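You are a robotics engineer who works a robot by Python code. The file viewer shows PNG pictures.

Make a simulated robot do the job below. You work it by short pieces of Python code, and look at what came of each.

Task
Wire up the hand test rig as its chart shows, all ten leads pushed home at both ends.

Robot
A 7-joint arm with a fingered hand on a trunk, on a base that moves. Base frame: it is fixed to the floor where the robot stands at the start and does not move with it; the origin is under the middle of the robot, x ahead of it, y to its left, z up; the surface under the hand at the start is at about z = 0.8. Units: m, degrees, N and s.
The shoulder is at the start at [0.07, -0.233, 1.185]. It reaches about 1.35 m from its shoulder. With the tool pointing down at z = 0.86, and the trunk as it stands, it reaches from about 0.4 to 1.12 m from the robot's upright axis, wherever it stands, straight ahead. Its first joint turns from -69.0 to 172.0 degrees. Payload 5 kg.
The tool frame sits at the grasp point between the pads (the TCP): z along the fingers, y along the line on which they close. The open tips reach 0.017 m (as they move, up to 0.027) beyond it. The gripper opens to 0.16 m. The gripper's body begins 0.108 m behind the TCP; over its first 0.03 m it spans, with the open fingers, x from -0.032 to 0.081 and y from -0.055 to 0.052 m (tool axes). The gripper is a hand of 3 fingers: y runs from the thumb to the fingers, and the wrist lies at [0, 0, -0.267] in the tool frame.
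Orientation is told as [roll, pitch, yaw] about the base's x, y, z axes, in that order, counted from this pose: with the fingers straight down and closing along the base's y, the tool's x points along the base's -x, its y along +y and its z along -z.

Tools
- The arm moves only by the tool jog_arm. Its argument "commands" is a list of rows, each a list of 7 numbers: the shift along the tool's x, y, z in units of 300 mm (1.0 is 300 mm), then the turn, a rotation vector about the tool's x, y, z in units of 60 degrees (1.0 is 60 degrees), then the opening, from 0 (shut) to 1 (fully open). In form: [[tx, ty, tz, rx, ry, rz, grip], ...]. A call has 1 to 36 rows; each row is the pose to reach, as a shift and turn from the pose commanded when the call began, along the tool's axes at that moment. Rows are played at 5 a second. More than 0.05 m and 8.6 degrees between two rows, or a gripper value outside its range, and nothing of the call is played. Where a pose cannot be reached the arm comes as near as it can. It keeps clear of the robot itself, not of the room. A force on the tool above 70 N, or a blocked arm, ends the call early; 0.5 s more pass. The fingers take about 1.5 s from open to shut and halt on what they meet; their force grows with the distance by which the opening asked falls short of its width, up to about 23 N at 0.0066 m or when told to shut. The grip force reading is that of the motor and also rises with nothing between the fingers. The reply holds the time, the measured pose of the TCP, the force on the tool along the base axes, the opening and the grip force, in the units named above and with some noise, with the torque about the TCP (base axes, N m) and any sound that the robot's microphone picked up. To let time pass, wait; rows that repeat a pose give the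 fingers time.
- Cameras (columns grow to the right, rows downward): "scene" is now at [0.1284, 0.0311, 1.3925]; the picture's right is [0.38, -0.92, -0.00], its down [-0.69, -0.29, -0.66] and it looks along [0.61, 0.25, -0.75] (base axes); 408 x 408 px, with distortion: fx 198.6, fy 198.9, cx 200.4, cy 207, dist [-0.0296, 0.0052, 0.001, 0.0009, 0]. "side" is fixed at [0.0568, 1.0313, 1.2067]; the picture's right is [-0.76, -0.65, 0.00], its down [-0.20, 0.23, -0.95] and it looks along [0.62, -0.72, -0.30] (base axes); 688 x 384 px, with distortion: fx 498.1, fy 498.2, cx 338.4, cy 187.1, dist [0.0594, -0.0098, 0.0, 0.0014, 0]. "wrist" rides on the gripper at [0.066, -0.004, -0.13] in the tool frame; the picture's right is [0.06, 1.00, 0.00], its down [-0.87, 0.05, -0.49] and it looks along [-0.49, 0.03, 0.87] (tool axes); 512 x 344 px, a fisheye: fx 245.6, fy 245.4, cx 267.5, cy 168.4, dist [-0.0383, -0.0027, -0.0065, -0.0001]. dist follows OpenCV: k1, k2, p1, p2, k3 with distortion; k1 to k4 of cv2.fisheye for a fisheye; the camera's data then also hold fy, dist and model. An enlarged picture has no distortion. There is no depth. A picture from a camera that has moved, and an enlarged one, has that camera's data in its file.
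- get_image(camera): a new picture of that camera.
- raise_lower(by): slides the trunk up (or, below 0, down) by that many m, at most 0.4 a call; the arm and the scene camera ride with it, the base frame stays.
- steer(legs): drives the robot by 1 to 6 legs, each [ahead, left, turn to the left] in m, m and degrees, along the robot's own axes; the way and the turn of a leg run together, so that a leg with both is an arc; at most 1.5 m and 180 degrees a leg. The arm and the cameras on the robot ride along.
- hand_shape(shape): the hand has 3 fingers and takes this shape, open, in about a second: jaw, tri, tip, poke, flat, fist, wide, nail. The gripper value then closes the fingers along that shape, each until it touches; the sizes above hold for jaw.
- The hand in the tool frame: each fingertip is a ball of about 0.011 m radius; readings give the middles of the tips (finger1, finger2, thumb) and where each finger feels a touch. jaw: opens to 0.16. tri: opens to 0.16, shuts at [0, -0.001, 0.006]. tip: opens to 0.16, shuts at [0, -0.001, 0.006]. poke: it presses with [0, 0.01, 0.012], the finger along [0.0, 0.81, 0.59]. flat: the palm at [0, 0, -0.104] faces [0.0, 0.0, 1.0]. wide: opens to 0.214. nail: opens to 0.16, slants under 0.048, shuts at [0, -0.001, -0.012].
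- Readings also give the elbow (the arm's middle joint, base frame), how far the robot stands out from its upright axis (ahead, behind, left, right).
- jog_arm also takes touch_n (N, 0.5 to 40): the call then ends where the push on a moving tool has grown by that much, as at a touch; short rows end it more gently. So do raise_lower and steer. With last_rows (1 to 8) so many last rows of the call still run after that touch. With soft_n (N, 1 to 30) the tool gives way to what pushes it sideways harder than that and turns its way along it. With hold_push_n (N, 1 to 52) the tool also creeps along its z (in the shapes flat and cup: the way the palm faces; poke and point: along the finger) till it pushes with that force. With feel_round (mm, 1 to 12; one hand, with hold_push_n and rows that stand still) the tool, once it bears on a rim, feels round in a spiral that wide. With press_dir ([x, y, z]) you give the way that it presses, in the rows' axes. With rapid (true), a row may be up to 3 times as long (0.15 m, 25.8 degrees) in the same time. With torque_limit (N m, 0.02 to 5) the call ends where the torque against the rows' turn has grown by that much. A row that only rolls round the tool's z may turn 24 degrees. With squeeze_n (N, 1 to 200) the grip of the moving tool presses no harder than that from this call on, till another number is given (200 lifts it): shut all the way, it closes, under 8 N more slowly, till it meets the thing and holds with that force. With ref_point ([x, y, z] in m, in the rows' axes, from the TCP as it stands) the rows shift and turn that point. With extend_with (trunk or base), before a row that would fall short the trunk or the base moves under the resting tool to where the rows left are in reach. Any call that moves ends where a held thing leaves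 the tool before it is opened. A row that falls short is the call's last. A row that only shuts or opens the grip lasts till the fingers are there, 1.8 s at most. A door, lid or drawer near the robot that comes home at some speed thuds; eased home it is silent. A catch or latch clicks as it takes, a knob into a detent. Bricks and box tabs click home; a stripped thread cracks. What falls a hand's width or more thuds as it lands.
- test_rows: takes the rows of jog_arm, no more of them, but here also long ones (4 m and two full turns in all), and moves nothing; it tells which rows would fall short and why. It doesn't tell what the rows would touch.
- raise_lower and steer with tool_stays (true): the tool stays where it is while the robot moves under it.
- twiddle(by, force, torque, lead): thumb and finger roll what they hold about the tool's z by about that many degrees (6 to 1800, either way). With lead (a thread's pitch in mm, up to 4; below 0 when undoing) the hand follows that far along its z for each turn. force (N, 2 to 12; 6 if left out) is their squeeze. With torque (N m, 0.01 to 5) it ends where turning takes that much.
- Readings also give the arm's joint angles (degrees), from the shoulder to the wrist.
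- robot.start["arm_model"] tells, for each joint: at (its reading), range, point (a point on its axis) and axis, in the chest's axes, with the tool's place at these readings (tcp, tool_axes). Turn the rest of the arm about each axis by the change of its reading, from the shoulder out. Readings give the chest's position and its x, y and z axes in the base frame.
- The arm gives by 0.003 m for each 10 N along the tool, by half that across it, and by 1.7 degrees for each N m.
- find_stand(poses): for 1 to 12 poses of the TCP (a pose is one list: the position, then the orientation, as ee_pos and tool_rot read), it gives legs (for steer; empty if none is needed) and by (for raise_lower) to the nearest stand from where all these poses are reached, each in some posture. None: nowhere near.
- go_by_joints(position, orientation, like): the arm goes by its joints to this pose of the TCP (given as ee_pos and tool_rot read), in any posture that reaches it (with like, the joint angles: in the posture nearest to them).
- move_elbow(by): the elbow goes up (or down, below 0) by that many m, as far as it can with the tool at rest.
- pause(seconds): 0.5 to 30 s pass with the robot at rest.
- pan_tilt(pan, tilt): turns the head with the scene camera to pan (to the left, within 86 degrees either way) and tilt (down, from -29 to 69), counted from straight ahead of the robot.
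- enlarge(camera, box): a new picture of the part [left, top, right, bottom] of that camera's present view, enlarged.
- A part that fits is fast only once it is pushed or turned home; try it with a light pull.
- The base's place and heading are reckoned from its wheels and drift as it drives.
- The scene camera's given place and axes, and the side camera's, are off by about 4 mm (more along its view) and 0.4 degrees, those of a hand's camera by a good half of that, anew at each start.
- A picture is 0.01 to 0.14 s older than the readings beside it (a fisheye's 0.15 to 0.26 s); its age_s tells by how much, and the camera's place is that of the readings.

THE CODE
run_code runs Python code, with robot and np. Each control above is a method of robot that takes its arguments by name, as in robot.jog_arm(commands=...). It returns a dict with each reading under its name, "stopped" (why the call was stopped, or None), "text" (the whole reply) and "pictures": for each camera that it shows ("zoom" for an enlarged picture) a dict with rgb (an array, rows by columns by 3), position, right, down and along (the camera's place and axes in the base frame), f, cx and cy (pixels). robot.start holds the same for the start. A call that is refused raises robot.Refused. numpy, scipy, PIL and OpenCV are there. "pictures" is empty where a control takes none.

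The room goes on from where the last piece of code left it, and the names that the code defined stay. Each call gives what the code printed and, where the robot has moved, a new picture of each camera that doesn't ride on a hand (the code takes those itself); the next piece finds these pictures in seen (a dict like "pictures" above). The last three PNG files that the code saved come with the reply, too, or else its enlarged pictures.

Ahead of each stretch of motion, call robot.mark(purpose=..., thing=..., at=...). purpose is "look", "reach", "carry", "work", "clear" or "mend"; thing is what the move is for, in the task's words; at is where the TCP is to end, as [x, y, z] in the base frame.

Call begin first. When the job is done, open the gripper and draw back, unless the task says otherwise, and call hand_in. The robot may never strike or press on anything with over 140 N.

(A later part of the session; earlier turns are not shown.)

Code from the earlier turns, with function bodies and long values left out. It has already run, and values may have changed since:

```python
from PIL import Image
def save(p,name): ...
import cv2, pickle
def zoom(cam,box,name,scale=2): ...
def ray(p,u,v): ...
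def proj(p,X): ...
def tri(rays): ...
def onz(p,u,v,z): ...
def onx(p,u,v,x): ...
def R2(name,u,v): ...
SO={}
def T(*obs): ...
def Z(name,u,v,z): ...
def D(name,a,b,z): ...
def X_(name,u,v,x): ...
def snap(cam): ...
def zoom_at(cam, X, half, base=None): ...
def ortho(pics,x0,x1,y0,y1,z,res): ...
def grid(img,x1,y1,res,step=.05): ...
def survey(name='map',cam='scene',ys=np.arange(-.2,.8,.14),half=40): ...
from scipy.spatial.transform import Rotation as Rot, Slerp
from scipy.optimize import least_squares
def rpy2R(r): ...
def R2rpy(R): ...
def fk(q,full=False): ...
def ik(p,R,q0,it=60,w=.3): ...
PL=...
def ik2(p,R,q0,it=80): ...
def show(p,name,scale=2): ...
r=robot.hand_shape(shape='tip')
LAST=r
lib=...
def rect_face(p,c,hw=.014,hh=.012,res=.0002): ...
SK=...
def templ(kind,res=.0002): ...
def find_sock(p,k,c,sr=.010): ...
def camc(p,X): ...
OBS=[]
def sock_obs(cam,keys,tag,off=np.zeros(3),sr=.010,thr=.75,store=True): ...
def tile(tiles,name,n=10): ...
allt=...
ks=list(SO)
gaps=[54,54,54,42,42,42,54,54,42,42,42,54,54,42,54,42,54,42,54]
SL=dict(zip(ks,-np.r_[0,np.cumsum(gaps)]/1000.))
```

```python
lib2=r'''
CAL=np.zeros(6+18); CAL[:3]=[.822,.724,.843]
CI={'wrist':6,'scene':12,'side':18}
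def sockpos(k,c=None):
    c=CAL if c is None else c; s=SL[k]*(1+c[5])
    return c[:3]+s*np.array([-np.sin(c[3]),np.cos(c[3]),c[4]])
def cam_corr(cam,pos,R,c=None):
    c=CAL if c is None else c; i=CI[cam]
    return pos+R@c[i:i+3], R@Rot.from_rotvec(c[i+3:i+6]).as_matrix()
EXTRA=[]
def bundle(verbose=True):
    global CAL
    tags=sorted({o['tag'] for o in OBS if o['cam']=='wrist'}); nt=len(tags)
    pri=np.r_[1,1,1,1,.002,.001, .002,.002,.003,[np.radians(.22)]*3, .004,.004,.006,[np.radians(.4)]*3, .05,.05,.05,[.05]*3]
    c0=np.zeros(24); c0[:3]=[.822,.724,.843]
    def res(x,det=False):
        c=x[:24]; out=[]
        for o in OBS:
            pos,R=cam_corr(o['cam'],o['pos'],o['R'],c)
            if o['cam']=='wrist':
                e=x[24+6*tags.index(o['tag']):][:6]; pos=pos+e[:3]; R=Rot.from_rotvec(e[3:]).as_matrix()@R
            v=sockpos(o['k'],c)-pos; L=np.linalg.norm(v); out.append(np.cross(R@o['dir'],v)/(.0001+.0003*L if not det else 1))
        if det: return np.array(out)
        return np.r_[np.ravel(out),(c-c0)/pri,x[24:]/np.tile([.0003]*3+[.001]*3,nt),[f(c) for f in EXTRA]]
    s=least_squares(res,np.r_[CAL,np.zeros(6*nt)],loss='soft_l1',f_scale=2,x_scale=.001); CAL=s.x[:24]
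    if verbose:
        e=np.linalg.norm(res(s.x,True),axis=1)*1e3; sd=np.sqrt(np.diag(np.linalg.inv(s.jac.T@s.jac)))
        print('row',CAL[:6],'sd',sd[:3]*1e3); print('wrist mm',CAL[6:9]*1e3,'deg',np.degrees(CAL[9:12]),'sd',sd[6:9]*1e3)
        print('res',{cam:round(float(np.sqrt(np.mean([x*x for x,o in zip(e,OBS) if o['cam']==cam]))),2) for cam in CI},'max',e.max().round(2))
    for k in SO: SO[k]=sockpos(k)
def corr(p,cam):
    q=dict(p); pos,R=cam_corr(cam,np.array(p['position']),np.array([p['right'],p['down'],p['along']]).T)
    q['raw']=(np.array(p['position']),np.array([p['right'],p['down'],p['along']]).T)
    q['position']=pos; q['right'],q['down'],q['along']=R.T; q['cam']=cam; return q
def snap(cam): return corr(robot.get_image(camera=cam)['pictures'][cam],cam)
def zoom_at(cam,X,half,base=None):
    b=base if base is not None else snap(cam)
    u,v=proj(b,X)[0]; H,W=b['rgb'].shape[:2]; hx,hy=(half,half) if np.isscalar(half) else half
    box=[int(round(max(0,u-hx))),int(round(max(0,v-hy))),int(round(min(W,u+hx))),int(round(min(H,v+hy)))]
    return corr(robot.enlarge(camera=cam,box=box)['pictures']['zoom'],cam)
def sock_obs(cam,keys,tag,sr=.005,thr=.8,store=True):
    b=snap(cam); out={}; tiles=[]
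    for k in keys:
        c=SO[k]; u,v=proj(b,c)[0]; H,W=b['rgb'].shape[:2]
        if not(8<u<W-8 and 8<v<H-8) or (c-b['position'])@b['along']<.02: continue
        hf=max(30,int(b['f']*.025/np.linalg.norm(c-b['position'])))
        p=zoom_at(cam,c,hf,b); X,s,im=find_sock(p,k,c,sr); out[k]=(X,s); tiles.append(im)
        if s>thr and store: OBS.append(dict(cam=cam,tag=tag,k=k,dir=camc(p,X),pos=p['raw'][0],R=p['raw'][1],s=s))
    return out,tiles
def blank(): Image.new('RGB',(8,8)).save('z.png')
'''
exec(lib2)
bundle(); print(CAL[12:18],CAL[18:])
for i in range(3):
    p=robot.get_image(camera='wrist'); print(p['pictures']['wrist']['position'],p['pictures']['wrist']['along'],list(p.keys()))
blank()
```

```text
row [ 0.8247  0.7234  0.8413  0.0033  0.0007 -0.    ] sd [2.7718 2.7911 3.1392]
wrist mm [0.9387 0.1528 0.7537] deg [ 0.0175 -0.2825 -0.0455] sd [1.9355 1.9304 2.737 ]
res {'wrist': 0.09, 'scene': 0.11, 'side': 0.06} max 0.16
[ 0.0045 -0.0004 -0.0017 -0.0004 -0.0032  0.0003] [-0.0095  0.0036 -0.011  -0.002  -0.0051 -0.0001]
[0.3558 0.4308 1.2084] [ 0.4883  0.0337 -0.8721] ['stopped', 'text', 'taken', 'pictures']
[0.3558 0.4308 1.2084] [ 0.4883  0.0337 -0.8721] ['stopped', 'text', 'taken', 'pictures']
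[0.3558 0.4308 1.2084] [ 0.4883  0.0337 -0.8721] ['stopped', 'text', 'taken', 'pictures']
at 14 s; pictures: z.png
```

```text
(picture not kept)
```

```python
lib3=r'''
from scipy.spatial import ConvexHull
from scipy.ndimage import map_coordinates, gaussian_filter1d
# plug frame: origin at the middle of the body's front face, x towards the tip, z up
DIM={'y':dict(L=.032,w=.015,h=.015,pl=.024,pw=.00635,ph=.00635,rd=True),'b':dict(L=.030,w=.012,h=.012,pl=.014,pw=.0035,ph=.0035,rd=True),
     'r':dict(L=.030,w=.013,h=.013,pl=.0095,pw=.0055,ph=.0055,rd=True),'g':dict(L=.030,w=.016,h=.014,pl=.014,pw=.012,ph=.008,rd=False),'e':dict(L=.028,w=.018,h=.011,pl=.012,pw=.012,ph=.0045,rd=False)}
def ring(x,w,h,rd,r=.001):
    if rd:
        a=np.linspace(0,2*np.pi,48,endpoint=False); return np.stack([np.full(48,x),w/2*np.cos(a),h/2*np.sin(a)],1)
    P=[]
    for i,(sy,sz) in enumerate([(1,1),(-1,1),(-1,-1),(1,-1)]):
        for a in np.linspace(0,np.pi/2,4)+i*np.pi/2: P.append([x,sy*(w/2-r)+r*np.cos(a),sz*(h/2-r)+r*np.sin(a)])
    return np.array(P)
def body_pts(d):
    e=.0007
    return np.vstack([ring(0,d['w']-2*e,d['h']-2*e,d['rd'],.0004),ring(-e,d['w'],d['h'],d['rd']),ring(-d['L']+e,d['w'],d['h'],d['rd']),ring(-d['L'],d['w']-2*e,d['h']-2*e,d['rd'],.0004)])
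def pin_pts(d):
    c=min(.0012,d['ph']*.25)
    return np.vstack([ring(0,d['pw'],d['ph'],d['rd'],.0005),ring(d['pl']-1.5*c,d['pw'],d['ph'],d['rd'],.0005),ring(d['pl'],d['pw']-2*c,d['ph']-2*c,d['rd'],.0005)])
def plugR(yaw,pitch=0,roll=0): return Rot.from_euler('xyz',[roll,-pitch,yaw],degrees=True).as_matrix()
def colmap(p,kind):
    a=np.asarray(p['rgb']).astype(np.float32); r,g,b=a[...,0],a[...,1],a[...,2]; s=a.sum(2)+40
    if kind=='y': m=((r+g)/2-b)/s/.22
    elif kind=='b': m=(b-(r+g)/2)/s/.2
    elif kind=='r': m=(r-(g+b)/2)/s/.3
    elif kind=='g': m=(g-(r+b)/2)/s/.2
    else: m=((b-(r*.5+g*.5))/s+.012)/.028
    return m
def contour(p,Pw,n=120):
    uv=proj(p,Pw); h=ConvexHull(uv).vertices; A=uv[h]; B=np.roll(A,-1,0); l=np.linalg.norm(B-A,axis=1); cs=np.r_[0,np.cumsum(l)]
    s=(np.arange(n)+.5)/n*cs[-1]; i=np.searchsorted(cs,s)-1; f=((s-cs[i])/l[i])[:,None]; t=(B-A)[i]/l[i][:,None]
    return h[i],np.roll(h,-1)[i],f,A[i]*(1-f)+B[i]*f,np.stack([t[:,1],-t[:,0]],1)
def edge_obs(p,kind,Pb,t,R,rng_mm,dark=75):
    Pw=Pb@R.T+t; i0,i1,f,c,n=contour(p,Pw); pxmm=p['f']/((t-p['position'])@p['along'])*1e-3
    if 'cm'+kind not in p: p['cm'+kind]=cv2.GaussianBlur(colmap(p,kind),(0,0),1.5 if kind=='e' else .6); p['gr']=cv2.GaussianBlur(np.asarray(p['rgb']).astype(np.float32),(0,0),.6)
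    m=p['cm'+kind]; rr=max(4,rng_mm*pxmm); ss=np.arange(-rr-5,rr+5.01,.5); out=[]
    H,W=m.shape
    for j in range(len(c)):
        xy=c[j]+ss[:,None]*n[j]
        if xy.min()<0 or xy[:,0].max()>W-1 or xy[:,1].max()>H-1: continue
        v=map_coordinates(m,[xy[:,1],xy[:,0]],order=1); k=np.where((v[:-1]>=.5)&(v[1:]<.5))[0]; k=k[(k>=9)&(k<len(ss)-10)]
        if not len(k): continue
        k=k[np.argmin(np.abs(ss[k]))]
        if v[k-8]<.6 or v[k+9]>.35: continue
        prof=np.stack([map_coordinates(p['gr'][...,ch],[xy[k-8:k+10,1],xy[k-8:k+10,0]],order=1) for ch in range(3)],1)
        a,b=prof[:2].mean(0),prof[-2:].mean(0)
        if b.max()<dark: continue
        w=(prof-a)@(b-a)/((b-a)@(b-a)); e=ss[k-8]-.25+.5*np.sum(1-np.clip(w,0,1))
        out.append((Pb[i0[j]]*(1-f[j])+Pb[i1[j]]*f[j],c[j]+e*n[j],n[j],pxmm))
    return out
def fit_plug(pics,kind,x0,sig,rngs=(4,2.5,1.5,.8,.6),dims=False,dark=75):
    # x = front x,y,z, yaw, pitch, roll ; sig = prior widths
    x0=np.array(x0,float); x=x0.copy(); d=DIM[kind]; Pb=body_pts(d); sc=np.ones(3); sig=np.array(sig,float)
    for rg in rngs:
        E=[edge_obs(p,kind,Pb*sc,x[:3],plugR(*x[3:]),rg,dark) for p in pics]; E=[[np.array(a) for a in zip(*e)] if len(e)>3 else None for e in E]; sc0=sc.copy()
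        def res(z):
            s=np.array([z[6],z[7],z[7] if d['rd'] else z[8]]); R=plugR(*z[3:6]); o=[]
            for p,e in zip(pics,E):
                if e is None: continue
                uv=proj(p,(e[0]/sc0*s)@R.T+z[:3]); o.append(np.sum((uv-e[1])*e[2],1)/(.08*e[3]+.3)/1.5)
            return np.r_[np.concatenate(o) if o else [],(z[:6]-x0)/sig,(z[6:]-1)/(.1 if dims else 1e-4)]
        s=least_squares(res,np.r_[x,sc],loss='cauchy' if rg<2 else 'soft_l1',f_scale=1.5,x_scale=[.001]*3+[2]*3+[.03]*3); x=s.x[:6]; sc=np.array([s.x[6],s.x[7],s.x[7] if d['rd'] else s.x[8]])
    C=np.linalg.pinv(s.jac.T@s.jac); r=res(s.x)[:-9]
    return dict(x=x,sd=np.sqrt(np.diag(C))[:6],n=[0 if e is None else len(e[0]) for e in E],rms=float(np.median(np.abs(r))) if len(r) else 9,dims=sc*[d['L'],d['w'],d['h']],E=E,kind=kind)
def overlay(p,F,scale=1,marks=(),pts=None):
    im=np.asarray(p['rgb']).astype(np.uint8).copy()
    if scale!=1: im=cv2.resize(im,None,fx=scale,fy=scale,interpolation=cv2.INTER_CUBIC)
    if F is not None:
        d=DIM[F['kind']]; x=F['x']; R=plugR(*x[3:])
        for P in (body_pts(d)*F['dims']/[d['L'],d['w'],d['h']],pin_pts(d)):
            c=contour(p,P@R.T+x[:3],50)[3]
            for u,v in (c+.5)*scale-.5: cv2.circle(im,(int(round(u)),int(round(v))),1,(255,0,255),-1)
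    for X in marks:
        u,v=(proj(p,X)[0]+.5)*scale-.5; cv2.drawMarker(im,(int(round(u)),int(round(v))),(0,255,255),cv2.MARKER_CROSS,12,1)
    return im
ZT=.803
def guess(name):
    x,y,w=PL[name]; k=kind_of(name); d=DIM[k]; a=np.radians(w)
    return np.array([x+.003+d['L']/2*np.cos(a),y+.02+d['L']/2*np.sin(a),ZT+d['h']/2,w,0,0])
def kind_of(name): return name[0].lower()
def mid(x,kind,back=None):
    return x[:3]-plugR(*x[3:])[:,0]*(DIM[kind]['L']/2 if back is None else back)
def pf(F): return 'x %s ypr %s sd %s n %s rms %.2f dims %s'%(np.round(F['x'][:3],4),np.round(F['x'][3:],1),np.round(F['sd']*[1e3,1e3,1e3,1,1,1],2),F['n'],F['rms'],np.round(F['dims']*1e3,1))
'''
exec(lib3)
bw,bs,bd=snap('wrist'),snap('scene'),snap('side'); tl=[]; FIT={}
for n in ['Ya','Yb','B2a','B2b','G2a','G2b','G1a','G1b']:
    g=guess(n); k=kind_of(n); c=mid(g,k)
    ps=[zoom_at('wrist',c,30,bw),zoom_at('side',c,32,bd),zoom_at('scene',c,34,bs)]
    F=fit_plug(ps,k,g,[.01,.01,.005,10,1,1],rngs=(6,5,4,2.5,1.5,.8,.6),dims=True); FIT[n]=F; print(n,pf(F))
    for p in ps[:2]:
        u,v=proj(p,mid(F['x'],k,.005))[0].astype(int); im=overlay(p,F); im=cv2.copyMakeBorder(im,150,150,150,150,cv2.BORDER_CONSTANT); tl.append(im[v+20:v+280,u+20:u+280])
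tile(tl,'t',6)
```

```text
Ya x [0.7407 0.3286 0.8085] ypr [-12.1   0.    0.3] sd [0.09 0.06 0.1  0.16 0.31 1.05] n [99, 76, 113] rms 0.26 dims [30.7 14.7 14.7]
Yb x [0.7326 0.2863 0.8084] ypr [-13.5   0.2  -0.1] sd [0.1  0.07 0.11 0.21 0.35 1.  ] n [77, 77, 92] rms 0.19 dims [30.6 14.8 14.8]
B2a x [0.6448 0.4323 0.8066] ypr [49.1 -1.1 -0.1] sd [0.13 0.08 0.15 0.39 0.43 1.  ] n [58, 61, 86] rms 0.21 dims [30.3 11.6 11.6]
B2b x [0.6168 0.4631 0.8067] ypr [46.1  0.2 -0.1] sd [0.1  0.07 0.12 0.29 0.37 1.01] n [68, 60, 98] rms 0.25 dims [30.4 11.6 11.6]
G2a x [0.5095 0.4634 0.806 ] ypr [-102.5   -0.3   -2.8] sd [0.08 0.1  0.11 0.26 0.37 0.94] n [109, 98, 104] rms 0.32 dims [28.9 14.4 12.6]
G2b x [0.4673 0.4767 0.806 ] ypr [-99.9  -0.2  -1.3] sd [0.06 0.1  0.1  0.21 0.35 0.89] n [110, 100, 107] rms 0.49 dims [29.  14.6 12.4]
G1a x [0.7459 0.5763 0.8071] ypr [-33.9  -0.    0.4] sd [0.08 0.06 0.09 0.22 0.34 0.44] n [104, 96, 29] rms 0.18 dims [29.7 14.7 12. ]
G1b x [0.7226 0.539  0.8068] ypr [-34.1  -0.   -0. ] sd [0.08 0.06 0.1  0.21 0.37 0.46] n [105, 79, 0] rms 0.11 dims [29.7 14.5 12.1]
at 14 s; pictures: t.png
```

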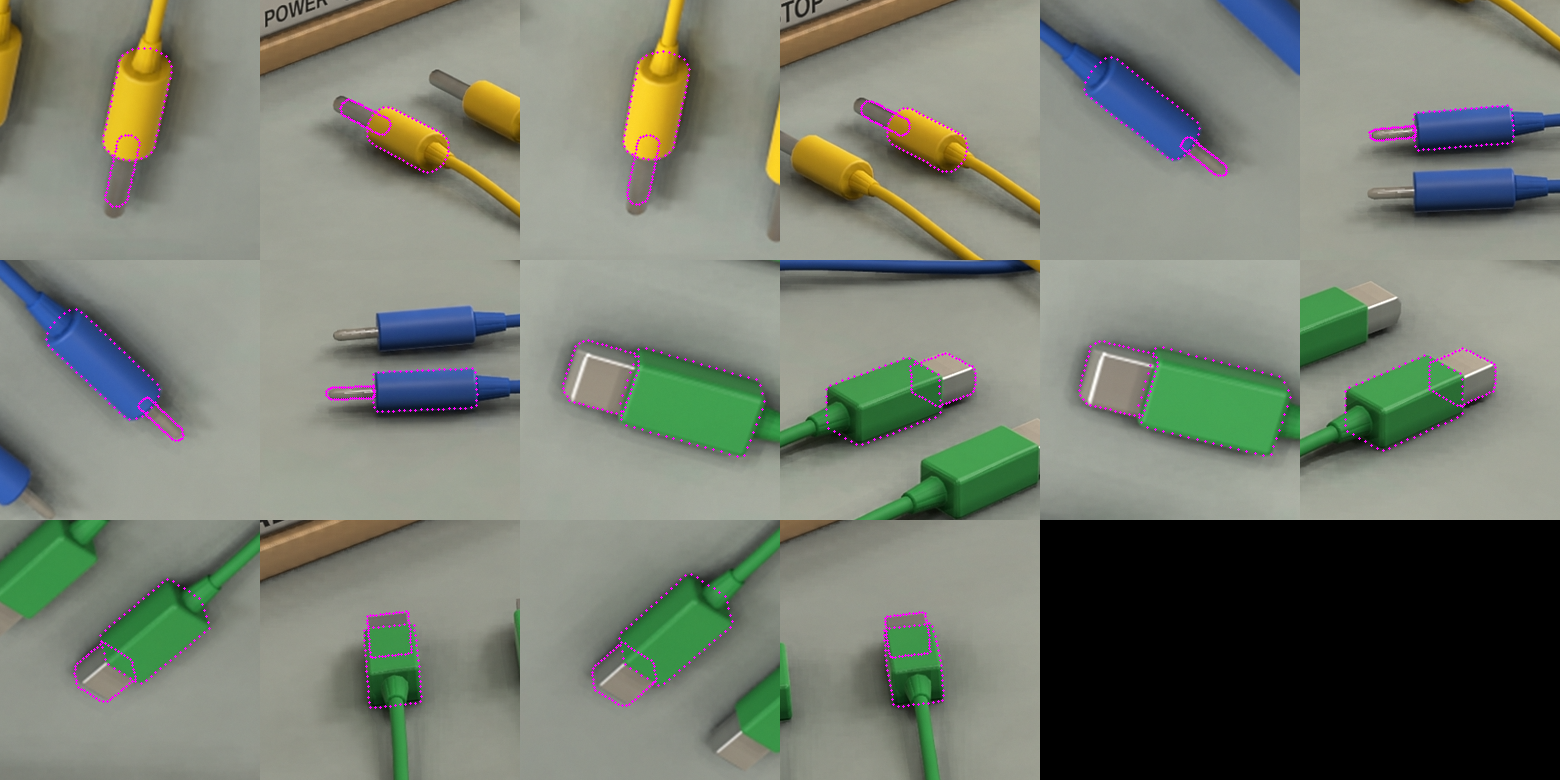

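```python
lib4=r'''
DIM['y'].update(L=.0304,w=.0146,h=.0146,pl=.028); DIM['b'].update(L=.0302,w=.0116,h=.0116); DIM['g'].update(L=.0297,w=.0146,h=.0121); DIM['r'].update(L=.0303,w=.0136,h=.0136)
ZT=.801
def pose(r=None):
    r=LAST if r is None else r; return np.array(r['ee_pos'],float),rpy2R(r['tool_rot'])
GRIP=1.0
def rows_for(poses,ref=None):
    p0,Ra=pose() if ref is None else ref
    return [[*map(float,Ra.T@(p-p0)/.3),*map(float,np.degrees(Rot.from_matrix(Ra.T@R).as_rotvec())/60),float(np.clip(g,0,1))] for p,R,g in poses]
def plan(wps,step=.04,astep=7.5,blend=.04,ramp=2.0,minrows=2,start=None):
    # wps: list of (p,R,g); corners are rounded, speed ramps up and down
    p0,Ra=pose() if start is None else start; W=[(p0,Ra,GRIP)]+[(np.array(p,float),R,g) for p,R,g in wps]
    seg=[max(np.linalg.norm(b[0]-a[0])/step,np.degrees(Rot.from_matrix(a[1].T@b[1]).magnitude())/astep,abs(b[2]-a[2])/.14,1e-3) for a,b in zip(W,W[1:])]
    cs=np.r_[0,np.cumsum(seg)]; S=np.linspace(0,cs[-1],1201); ds=S[1]
    P=np.stack([np.interp(S,cs,[w[0][i] for w in W]) for i in range(3)],1); G=np.interp(S,cs,[w[2] for w in W])
    Q=Slerp(cs,Rot.from_matrix([w[1] for w in W]))(np.clip(S,0,cs[-1])).as_quat()
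    for i in range(1,len(Q)):
        if Q[i]@Q[i-1]<0: Q[i]*=-1
    A=np.c_[P,Q]; B=A.copy()
    for j in range(1,len(W)-1):
        h=min(blend/step,seg[j-1]*.5,seg[j]*.5); i0,i1,im=[int(round(v/ds)) for v in (cs[j]-h,cs[j]+h,cs[j])]
        if i1>i0:
            t=np.linspace(0,1,i1-i0+1)[:,None]; B[i0:i1+1]=(1-t)**2*A[i0]+2*t*(1-t)*A[im]+t**2*A[i1]
    n=max(minrows,int(np.ceil(cs[-1]+ramp)))
    t=np.linspace(0,n,400); v=np.minimum(1,np.minimum(t,n-t)/min(ramp,n/2)); s=np.cumsum(v); s=(s-s[0])/(s[-1]-s[0])*cs[-1]
    out=[]
    for k in range(1,n+1):
        sk=np.interp(k,t,s); b=np.array([np.interp(sk,S,B[:,i]) for i in range(7)])
        out.append((b[:3],Rot.from_quat(b[3:]).as_matrix(),float(np.interp(sk,S,G))))
    return out
def brief(r):
    skip=('time_s','shape','trunk','robot x','stands','chest','head','elbow')
    print('  '+' | '.join(l for l in r['text'].split('\n') if not l.startswith(skip)))
def jog(poses,ref=None,quiet=False,**kw):
    global LAST,GRIP
    rows=rows_for(poses,ref); r=robot.jog_arm(commands=rows,**kw); LAST=r; GRIP=rows[-1][6]
    if not quiet: brief(r)
    return r
def test(poses):
    t=robot.test_rows(commands=rows_for(poses))['text']; return t
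def mark(purpose,thing,at): robot.mark(purpose=purpose,thing=thing,at=[round(float(a),4) for a in at])
TIPZ=.0055; BACK=.018
def grasp_pose(x,kind,tilt=30,flip=False,dz=.0):
    c=mid(x,kind,BACK); c[2]=ZT+.0115+dz
    R=rpy2R([0,tilt,x[3]+180]) if flip else rpy2R([0,-tilt,x[3]])
    return c-R[:,2]*TIPZ,R
def gopen(kind,extra=.008): return (DIM[kind]['w']+extra)/.16
'''
exec(lib4)
pg,Rg=grasp_pose(FIT['Yb']['x'],'y'); pre=pg-Rg[:,2]*.02+[0,0,.025]
ps=plan([(pre+[-.03,0,.05],Rg,gopen('y')),(pre,Rg,gopen('y'))]); print(len(ps),pg,pre); print(test(ps))
blank()
```

```text
12 [0.7125 0.2912 0.8173] [0.7027 0.2935 0.8596]
every row is in reach
fingertips at the last pose, as now bent (base frame): [[0.713, 0.384, 0.848], [0.738, 0.378, 0.863], [0.683, 0.204, 0.857]]
at 14 s; pictures: scene, side, z.png
```

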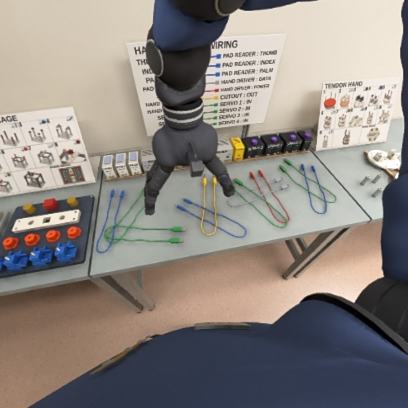

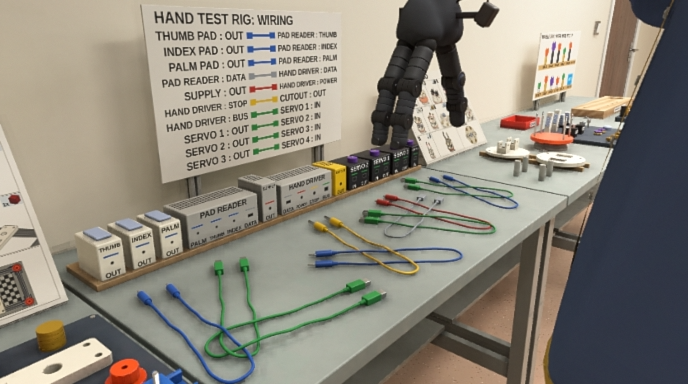

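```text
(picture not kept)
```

```python
mark('reach','yellow lead, first plug',pre)
r=jog(ps); print(r['elbow'],r['chest position'])
bw=snap('wrist'); show(bw,'a',2)
show(zoom_at('side',np.array(r['ee_pos'])+[0,0,.02],(70,50)),'b',1.5);
```

```text
ee_pos: [0.7008, 0.2938, 0.8608] | tool_rot: [0.0, -30.1, -13.3] | ft_force: [-0.2, 0.0, -0.2] | torque: [-0.01, 0.0, -0.01] | finger_gap: 0.0219 | grasp_force: 0.0 | fingertips: [[0.0147, 0.0222, 0.0068], [-0.0151, 0.0224, 0.0059], [-0.0005, -0.0227, 0.0048]] | joint angles: [114.5, 34.3, -125.7, 130.7, -69.4, -27.1, 105.9] | joints allow a turn about the tool's z of: [70.0, -280.0]
[0.522, -0.0297, 1.3917] [0.0083, 0.4874, 1.212]
at 17 s; pictures: scene, side, a.png, b.png
```

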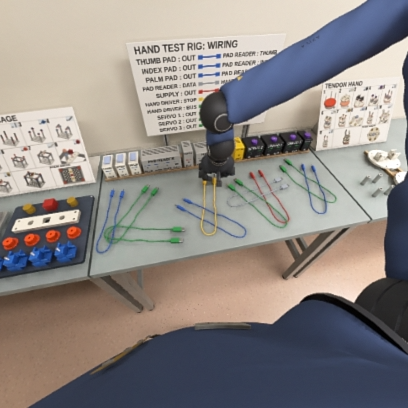

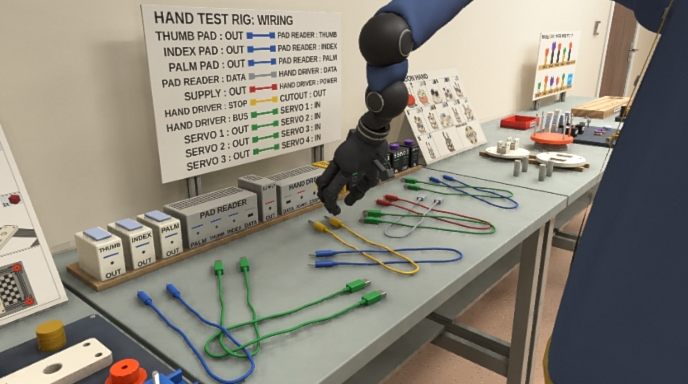

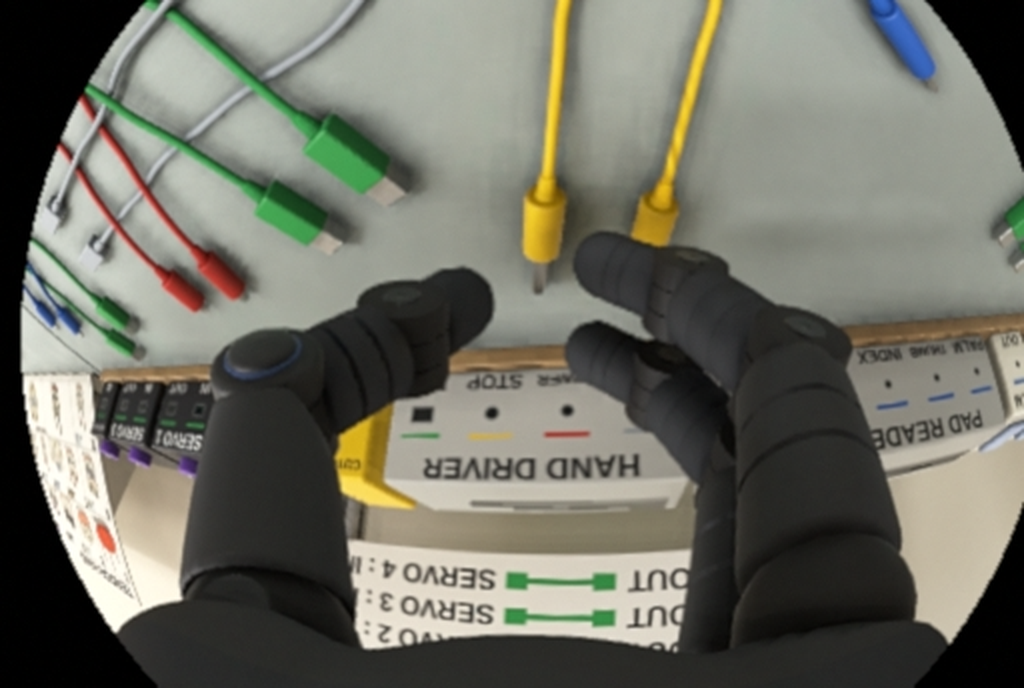

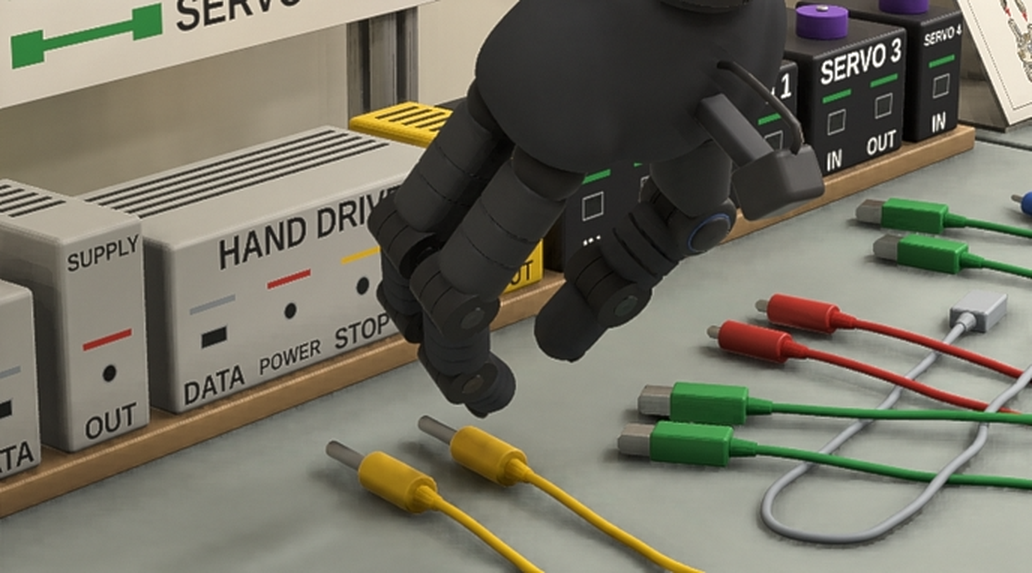

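```python
o,t=sock_obs('wrist',list(SO),'p1'); print(' | '.join('%s %.1f %.1f %.2f'%(k,(X[1]-SO[k][1])*1e3,(X[2]-SO[k][2])*1e3,s) for k,(X,s) in o.items())); bundle()
bw=snap('wrist'); p,R=pose()
def tool_pt(pic,u,v,xt):
    o,d=ray(pic,u,v); o=R.T@(o-p); d=R.T@d; return (o+d*(xt-o[0])/d[0])*1e3
for n,u,v,xt in [('f dist',688,257,.028),('f mid',805,325,.029),('t dist',402,296,.013),('t mid',262,355,.015)]: print(n,tool_pt(bw,u/2,v/2,xt))
show(zoom_at('wrist',p+R@[0,0,0.0],(95,64),bw),'a',2.5)
show(zoom_at('side',np.array(r['ee_pos'])+[0,0,.0],(57,32)),'b',2);
show(zoom_at('scene',np.array(r['ee_pos'])+[0,0,.0],34),'c',2);
```

```text
R_PA 1.5 0.5 0.98 | R_TH 1.4 0.5 0.98 | R_IX 1.3 0.6 0.98 | R_DATA -1.2 -1.0 0.44 | SUP 5.2 0.6 0.10 | D_DATA -3.5 3.2 0.28 | D_POW 0.9 0.6 0.98 | D_STOP 0.8 0.5 0.99 | D_BUS 0.8 0.6 0.99 | CUT 5.2 5.0 0.17 | S2I -5.2 -3.2 0.09 | S2O 4.4 -1.0 0.03 | S1I 0.5 0.5 0.94 | S1O 0.5 0.5 0.94 | S3I 0.3 0.4 0.92 | S3O 0.3 0.4 0.91 | S4I 0.1 0.3 0.86
row [ 0.8235  0.7249  0.8409  0.005   0.0009 -0.0005] sd [2.3735 2.1634 1.5713]
wrist mm [ 1.4552 -0.9643  1.3551] deg [-0.0089 -0.2145 -0.1072] sd [1.8961 1.212  1.9243]
res {'wrist': 0.09, 'scene': 0.11, 'side': 0.06} max 0.19
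f dist [ 28.      35.246  -18.5724]
f mid [ 29.      50.1884 -53.9759]
t dist [ 13.     -35.0994 -19.2449]
t mid [ 15.     -57.2858 -53.9671]
at 17 s; pictures: a.png, b.png, c.png
```

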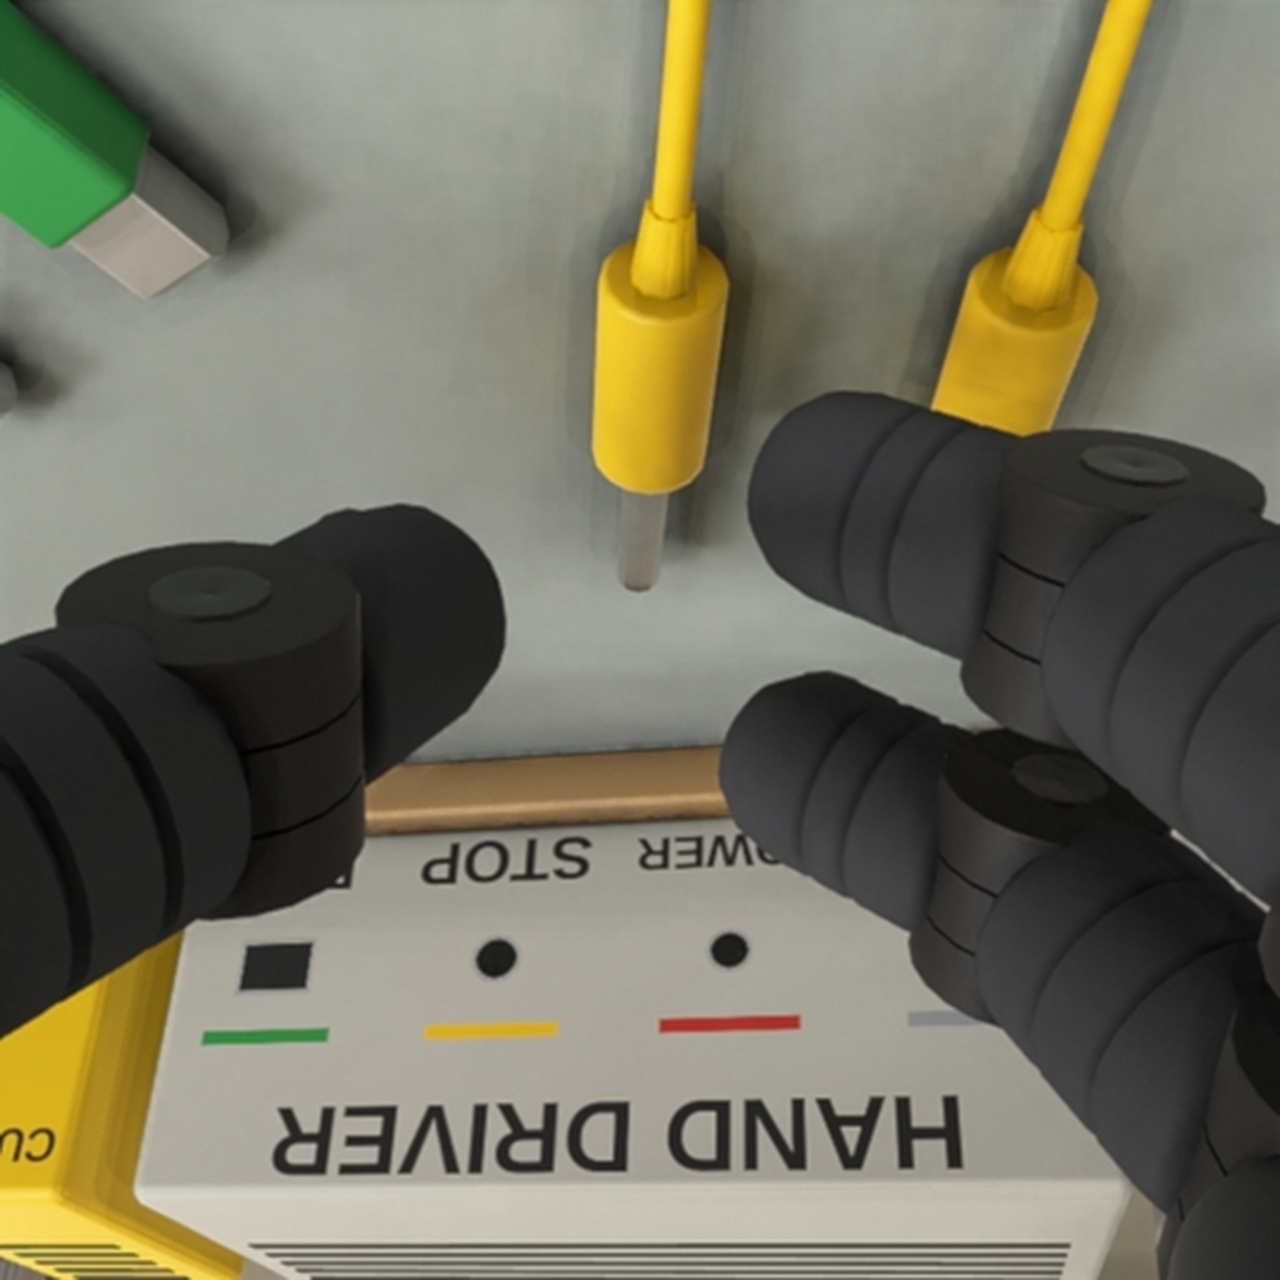

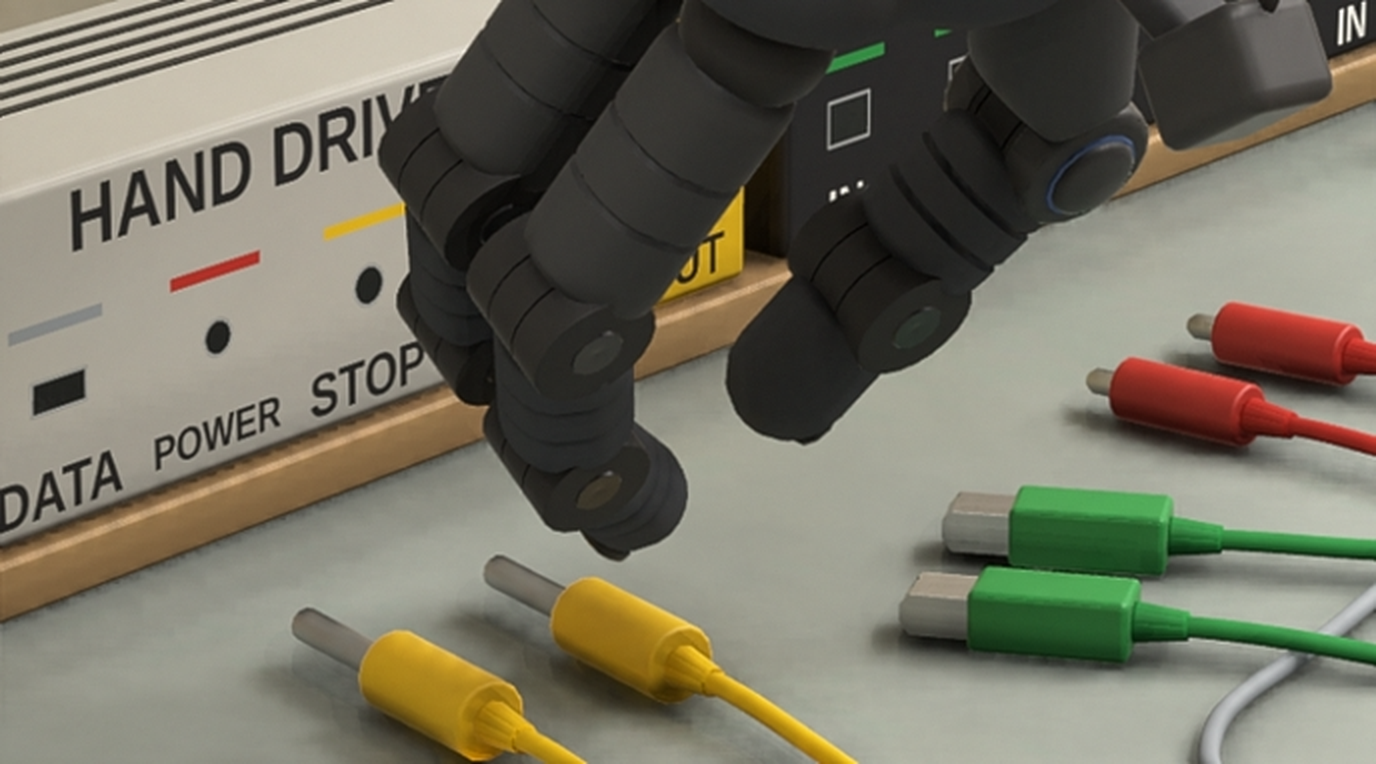

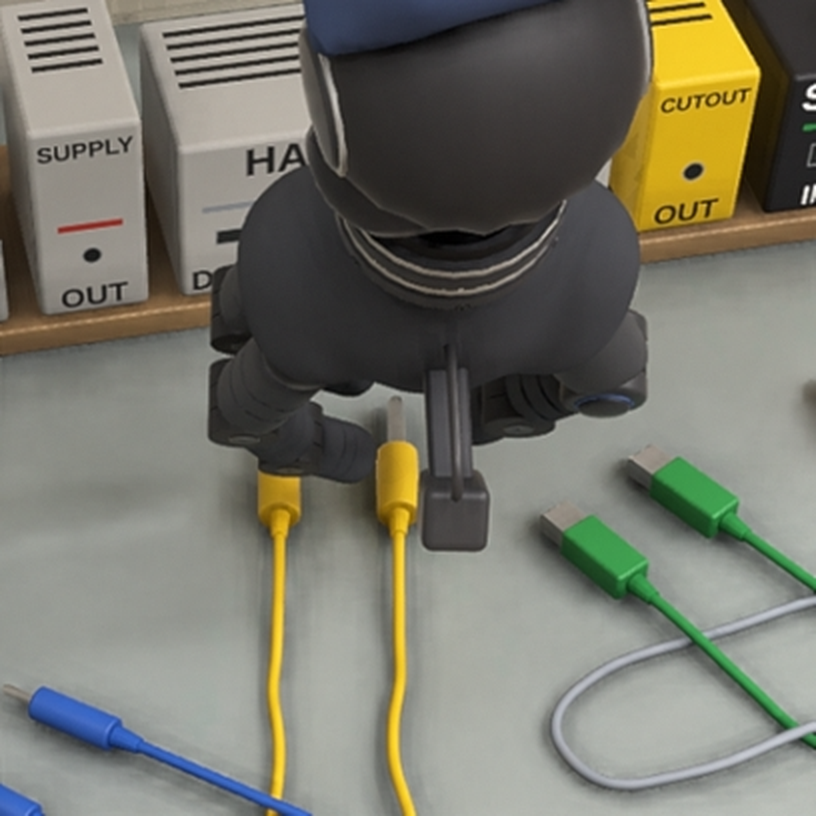

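```python
qn=np.array(LAST['joint angles']); Cn=np.array(LAST['chest position'])
P2={k:([x,y+.02,.818],[0,0,w+12]) for k,(x,y,w) in PL.items() if k in('B1a','G1a','G2a','G2b','B2a','Ya','Ea','Eb','B3b','G4b')}
for k in ['TH','R_DATA','CUT','S4I']: P2[k]=([.797,SO[k][1],.852],[0,0,12])
P2['B3drag']=([.68,-.05,.818],[0,0,-90])
for bz in (0,.1,.2):
    print('dz',bz)
    for k,(p_,r_) in P2.items():
        q,e,m=ik2(np.array(p_)-Cn-[0,0,bz],rpy2R(r_),qn); print('   ',k,np.round(q),round(e,3),round(m))
blank()
```

```text
dz 0
    G1a [ 110.    6. -122.   98.  -58.   16.  108.] 0.0 25
    G2a [ 87.  23. -92. 130. -89.  -4. 198.] 0.0 -26
    G2b [ 91.  20. -97. 135. -84.  -4. 203.] 0.0 -31
    B2a [ 112.   24. -124.  120.  -59.    6.   35.] 0.0 23
    Ya [ 111.   31. -126.  110.  -61.    9.   76.] 0.0 21
    Ea [ 116.   62. -131.  112.  -70.    5.  114.] 0.0 14
    Eb [ 118.   66. -132.  117.  -72.    3.  115.] 0.0 12
    G4b [ 113.   58. -130.   91.  -70.   11.    5.] 0.0 14
    B3b [ 117.   68. -132.   92.  -73.    9.   26.] 0.0 11
    B1a [ 106.   -6. -118.   85.  -62.   18.   85.] 0.0 17
    TH [ 107.   -8. -119.   75.  -64.   25.   72.] 0.0 15
    R_DATA [ 112.   18. -125.   96.  -60.   18.   65.] 0.0 22
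    CUT [ 114.   42. -129.   98.  -66.   14.   41.] 0.0 18
    S4I [ 114.   58. -132.   76.  -72.   18.    4.] 0.0 12
    B3drag [ 117.   65. -131.  105.  -71.    7.  127.] 0.0 13
dz 0.1
    G1a [  99.    7. -121.   94.  -60.    7.  105.] 0.0 24
    G2a [ 75.  23. -92. 125. -92. -16. 193.] 0.0 -21
    G2b [ 76.  21. -95. 129. -91. -16. 198.] 0.0 -26
    B2a [ 100.   24. -122.  116.  -61.   -3.   31.] 0.0 23
    Ya [ 101.   30. -124.  106.  -60.    2.   73.] 0.0 23
    Ea [ 103.   62. -126.  108.  -65.   -1.  112.] 0.0 19
    Eb [ 104.   66. -126.  113.  -66.   -4.  113.] 0.0 18
    G4b [ 101.   58. -125.   88.  -65.    7.    4.] 0.0 19
    B3b [ 103.   68. -126.   89.  -66.    5.   25.] 0.0 18
    B1a [  97.   -6. -118.   81.  -63.   11.   81.] 0.0 17
    TH [  98.   -8. -118.   71.  -64.   17.   69.] 0.0 15
    R_DATA [ 103.   18. -124.   93.  -60.   11.   62.] 0.0 23
    CUT [ 103.   42. -125.   95.  -63.    8.   40.] 0.0 21
    S4I [ 103.   58. -127.   73.  -67.   14.    4.] 0.0 17
    B3drag [ 103.   65. -126.  102.  -66.    1.  125.] 0.0 18
dz 0.2
    G1a [  90.    6. -121.   88.  -59.    1.  100.] 0.0 25
    G2a [ 66.  24. -94. 118. -89. -26. 186.] 0.0 -14
    G2b [ 64.  22. -95. 122. -91. -27. 190.] 0.0 -18
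    B2a [  90.   24. -121.  110.  -60.  -10.   26.] 0.0 24
    Ya [  91.   30. -122.  100.  -59.   -4.   68.] 0.0 25
    Ea [  90.   60. -120.  103.  -60.   -7.  109.] 0.0 24
    Eb [  89.   64. -120.  107.  -60.   -9.  109.] 0.0 24
    G4b [  89.   57. -120.   83.  -60.    3.    1.] 0.0 24
    B3b [  89.   66. -119.   84.  -60.    3.   23.] 0.0 24
    B1a [  87.   -7. -117.   75.  -63.    4.   76.] 0.0 16
    TH [  88.   -9. -117.   65.  -65.   10.   64.] 0.0 14
    R_DATA [  93.   18. -121.   88.  -60.    4.   58.] 0.0 24
    CUT [  93.   42. -122.   90.  -61.    2.   37.] 0.0 23
    S4I [  91.   56. -122.   69.  -62.   11.    3.] 0.0 22
    B3drag [  89.   63. -120.   96.  -60.   -3.  123.] 0.0 24
at 17 s; pictures: z.png
```

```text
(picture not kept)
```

```python
lib5=r'''
def grasp_geo(kind,phi):
    d=DIM[kind]; dz=.0115-d['h']/2
    l=2*np.sqrt((d['w']/2+.011)**2-dz**2) if d['rd'] else d['w']+2*np.sqrt(.011**2-max(0,.0125-d['h'])**2)
    f=np.radians(phi); dy=(l-.015*np.sin(f))/np.cos(f); a=.015*np.cos(f)-dy*np.sin(f); return dy,a
def grasp_pose(x,kind,phi=12,front=.0125,flip=False,zb=.0115):
    dy,a=grasp_geo(kind,phi); c=mid(x,kind,front+a/2); c[2]=ZT+zb
    R=rpy2R([0,0,x[3]+180-phi]) if flip else rpy2R([0,0,x[3]+phi])
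    return c-R@[.0075 if flip else -.0075,0,.0058],R,(dy-.022)
def refit(name,cams=('wrist',),sig=None,x0=None,kind=None,rngs=(4,2.5,1.5,.8,.6),dims=False,quiet=False):
    k=kind or kind_of(name); x0=(FIT[name]['x'] if name in FIT else guess(name)) if x0 is None else x0; c=mid(x0,k,.008); ps=[]
    for cam in cams:
        b=snap(cam); ps.append(zoom_at(cam,c,max({'wrist':29,'side':32,'scene':34}[cam],b['f']*.03/np.linalg.norm(c-b['position'])),b))
    F=fit_plug(ps,k,x0,[.005,.005,.001,5,1,1] if sig is None else sig,rngs=rngs,dims=dims); F['ps']=ps; FIT[name]=F
    if not quiet: print(name,pf(F))
    return F
def view(F,name='t',marks=(),size=420):
    tl=[]
    for p in F['ps']:
        pxm=p['f']/((F['x'][:3]-p['position'])@p['along']); s=size/(.075*pxm); im=overlay(p,F,s,marks)
        u,v=((proj(p,mid(F['x'],F['kind'],.005))[0]+.5)*s).astype(int); im=cv2.copyMakeBorder(im,size,size,size,size,cv2.BORDER_CONSTANT)
        tl.append(im[v+size//2:v+size//2+size,u+size//2:u+size//2+size])
    if name: tile(tl,name,4)
    return tl
'''
exec(lib5)
F=refit('Yb',('wrist','side','scene'),sig=[.005,.005,.005,5,2,1],dims=True)
F=refit('Yb',('wrist',),sig=[.005,.005,.005,5,2,1])
pg,Rg,gap=grasp_pose(F['x'],'y'); print(pg,R2rpy(Rg),gap)
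pre=pg+[0,0,.02]
ps=plan([(pre,Rg,(gap+.0065)/.16)]); print(len(ps))
mark('reach','yellow lead, first plug',pre)
r=jog(ps)
o,t=sock_obs('wrist',list(SO),'p2'); print(' | '.join('%s %.1f %.1f %.2f'%(k,(X[1]-SO[k][1])*1e3,(X[2]-SO[k][2])*1e3,s) for k,(X,s) in o.items())); bundle()
F=refit('Yb',('wrist','side','scene'),sig=[.005,.005,.005,5,2,1]); view(F); show(snap('wrist'),'a',2);
```

```text
Yb x [0.7324 0.2878 0.8079] ypr [-13.2   0.3  -0. ] sd [0.12 0.09 0.1  0.17 0.34 1.  ] n [59, 73, 34] rms 0.27 dims [30.6 14.7 14.7]
Yb x [0.7294 0.2885 0.8104] ypr [-13.1  -1.2  -0. ] sd [1.76 0.42 1.35 0.18 1.46 0.99] n [58] rms 0.09 dims [30.4 14.6 14.6]
[0.706  0.2923 0.8183] [ 0.      0.     -1.1308] 0.01123051743362926
7
  ee_pos: [0.7075, 0.2927, 0.8395] | tool_rot: [0.3, 0.2, -1.0] | ft_force: [0.1, -0.5, 0.5] | torque: [-0.02, -0.03, 0.02] | finger_gap: 0.0183 | grasp_force: 0.1 | fingertips: [[0.0152, 0.0194, 0.0061], [-0.0152, 0.0197, 0.0055], [-0.0002, -0.0221, 0.0047]] | joint angles: [112.3, 37.0, -123.1, 113.3, -65.5, 8.8, 74.4] | joints allow a turn about the tool's z of: [100.0, -250.0]
PA 1.8 -0.3 0.93 | R_PA 0.9 -0.4 0.94 | R_TH 0.2 -0.5 0.98 | R_IX -5.2 5.0 0.19 | R_DATA 5.2 3.0 0.44 | SUP 5.2 1.2 0.35 | D_DATA -1.0 -1.2 0.99 | D_POW -1.0 -1.4 0.99 | D_STOP -0.9 -1.6 0.99 | D_BUS -5.2 1.4 0.40 | CUT 5.2 -5.0 0.04 | S2I 0.4 -2.2 0.96 | S2O 0.8 -2.5 0.83 | S1I 1.6 -2.8 0.79 | S1O 2.4 -3.0 0.75 | S3I 3.5 -3.1 0.71
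row [0.8238 0.724  0.8407 0.0022 0.0029 0.0008] sd [1.4356 2.1504 1.4619]
wrist mm [ 1.5628 -1.849   0.7272] deg [ 0.0249 -0.358   0.0963] sd [1.9296 1.0576 1.1671]
res {'wrist': 0.15, 'scene': 0.11, 'side': 0.06} max 0.31
Yb x [0.7317 0.2861 0.8059] ypr [-12.9  -0.3   0.2] sd [0.1  0.08 0.28 0.22 0.73 1.04] n [43, 22, 86] rms 1.10 dims [30.4 14.6 14.6]
at 19 s; pictures: scene, side, t.png, a.png
```

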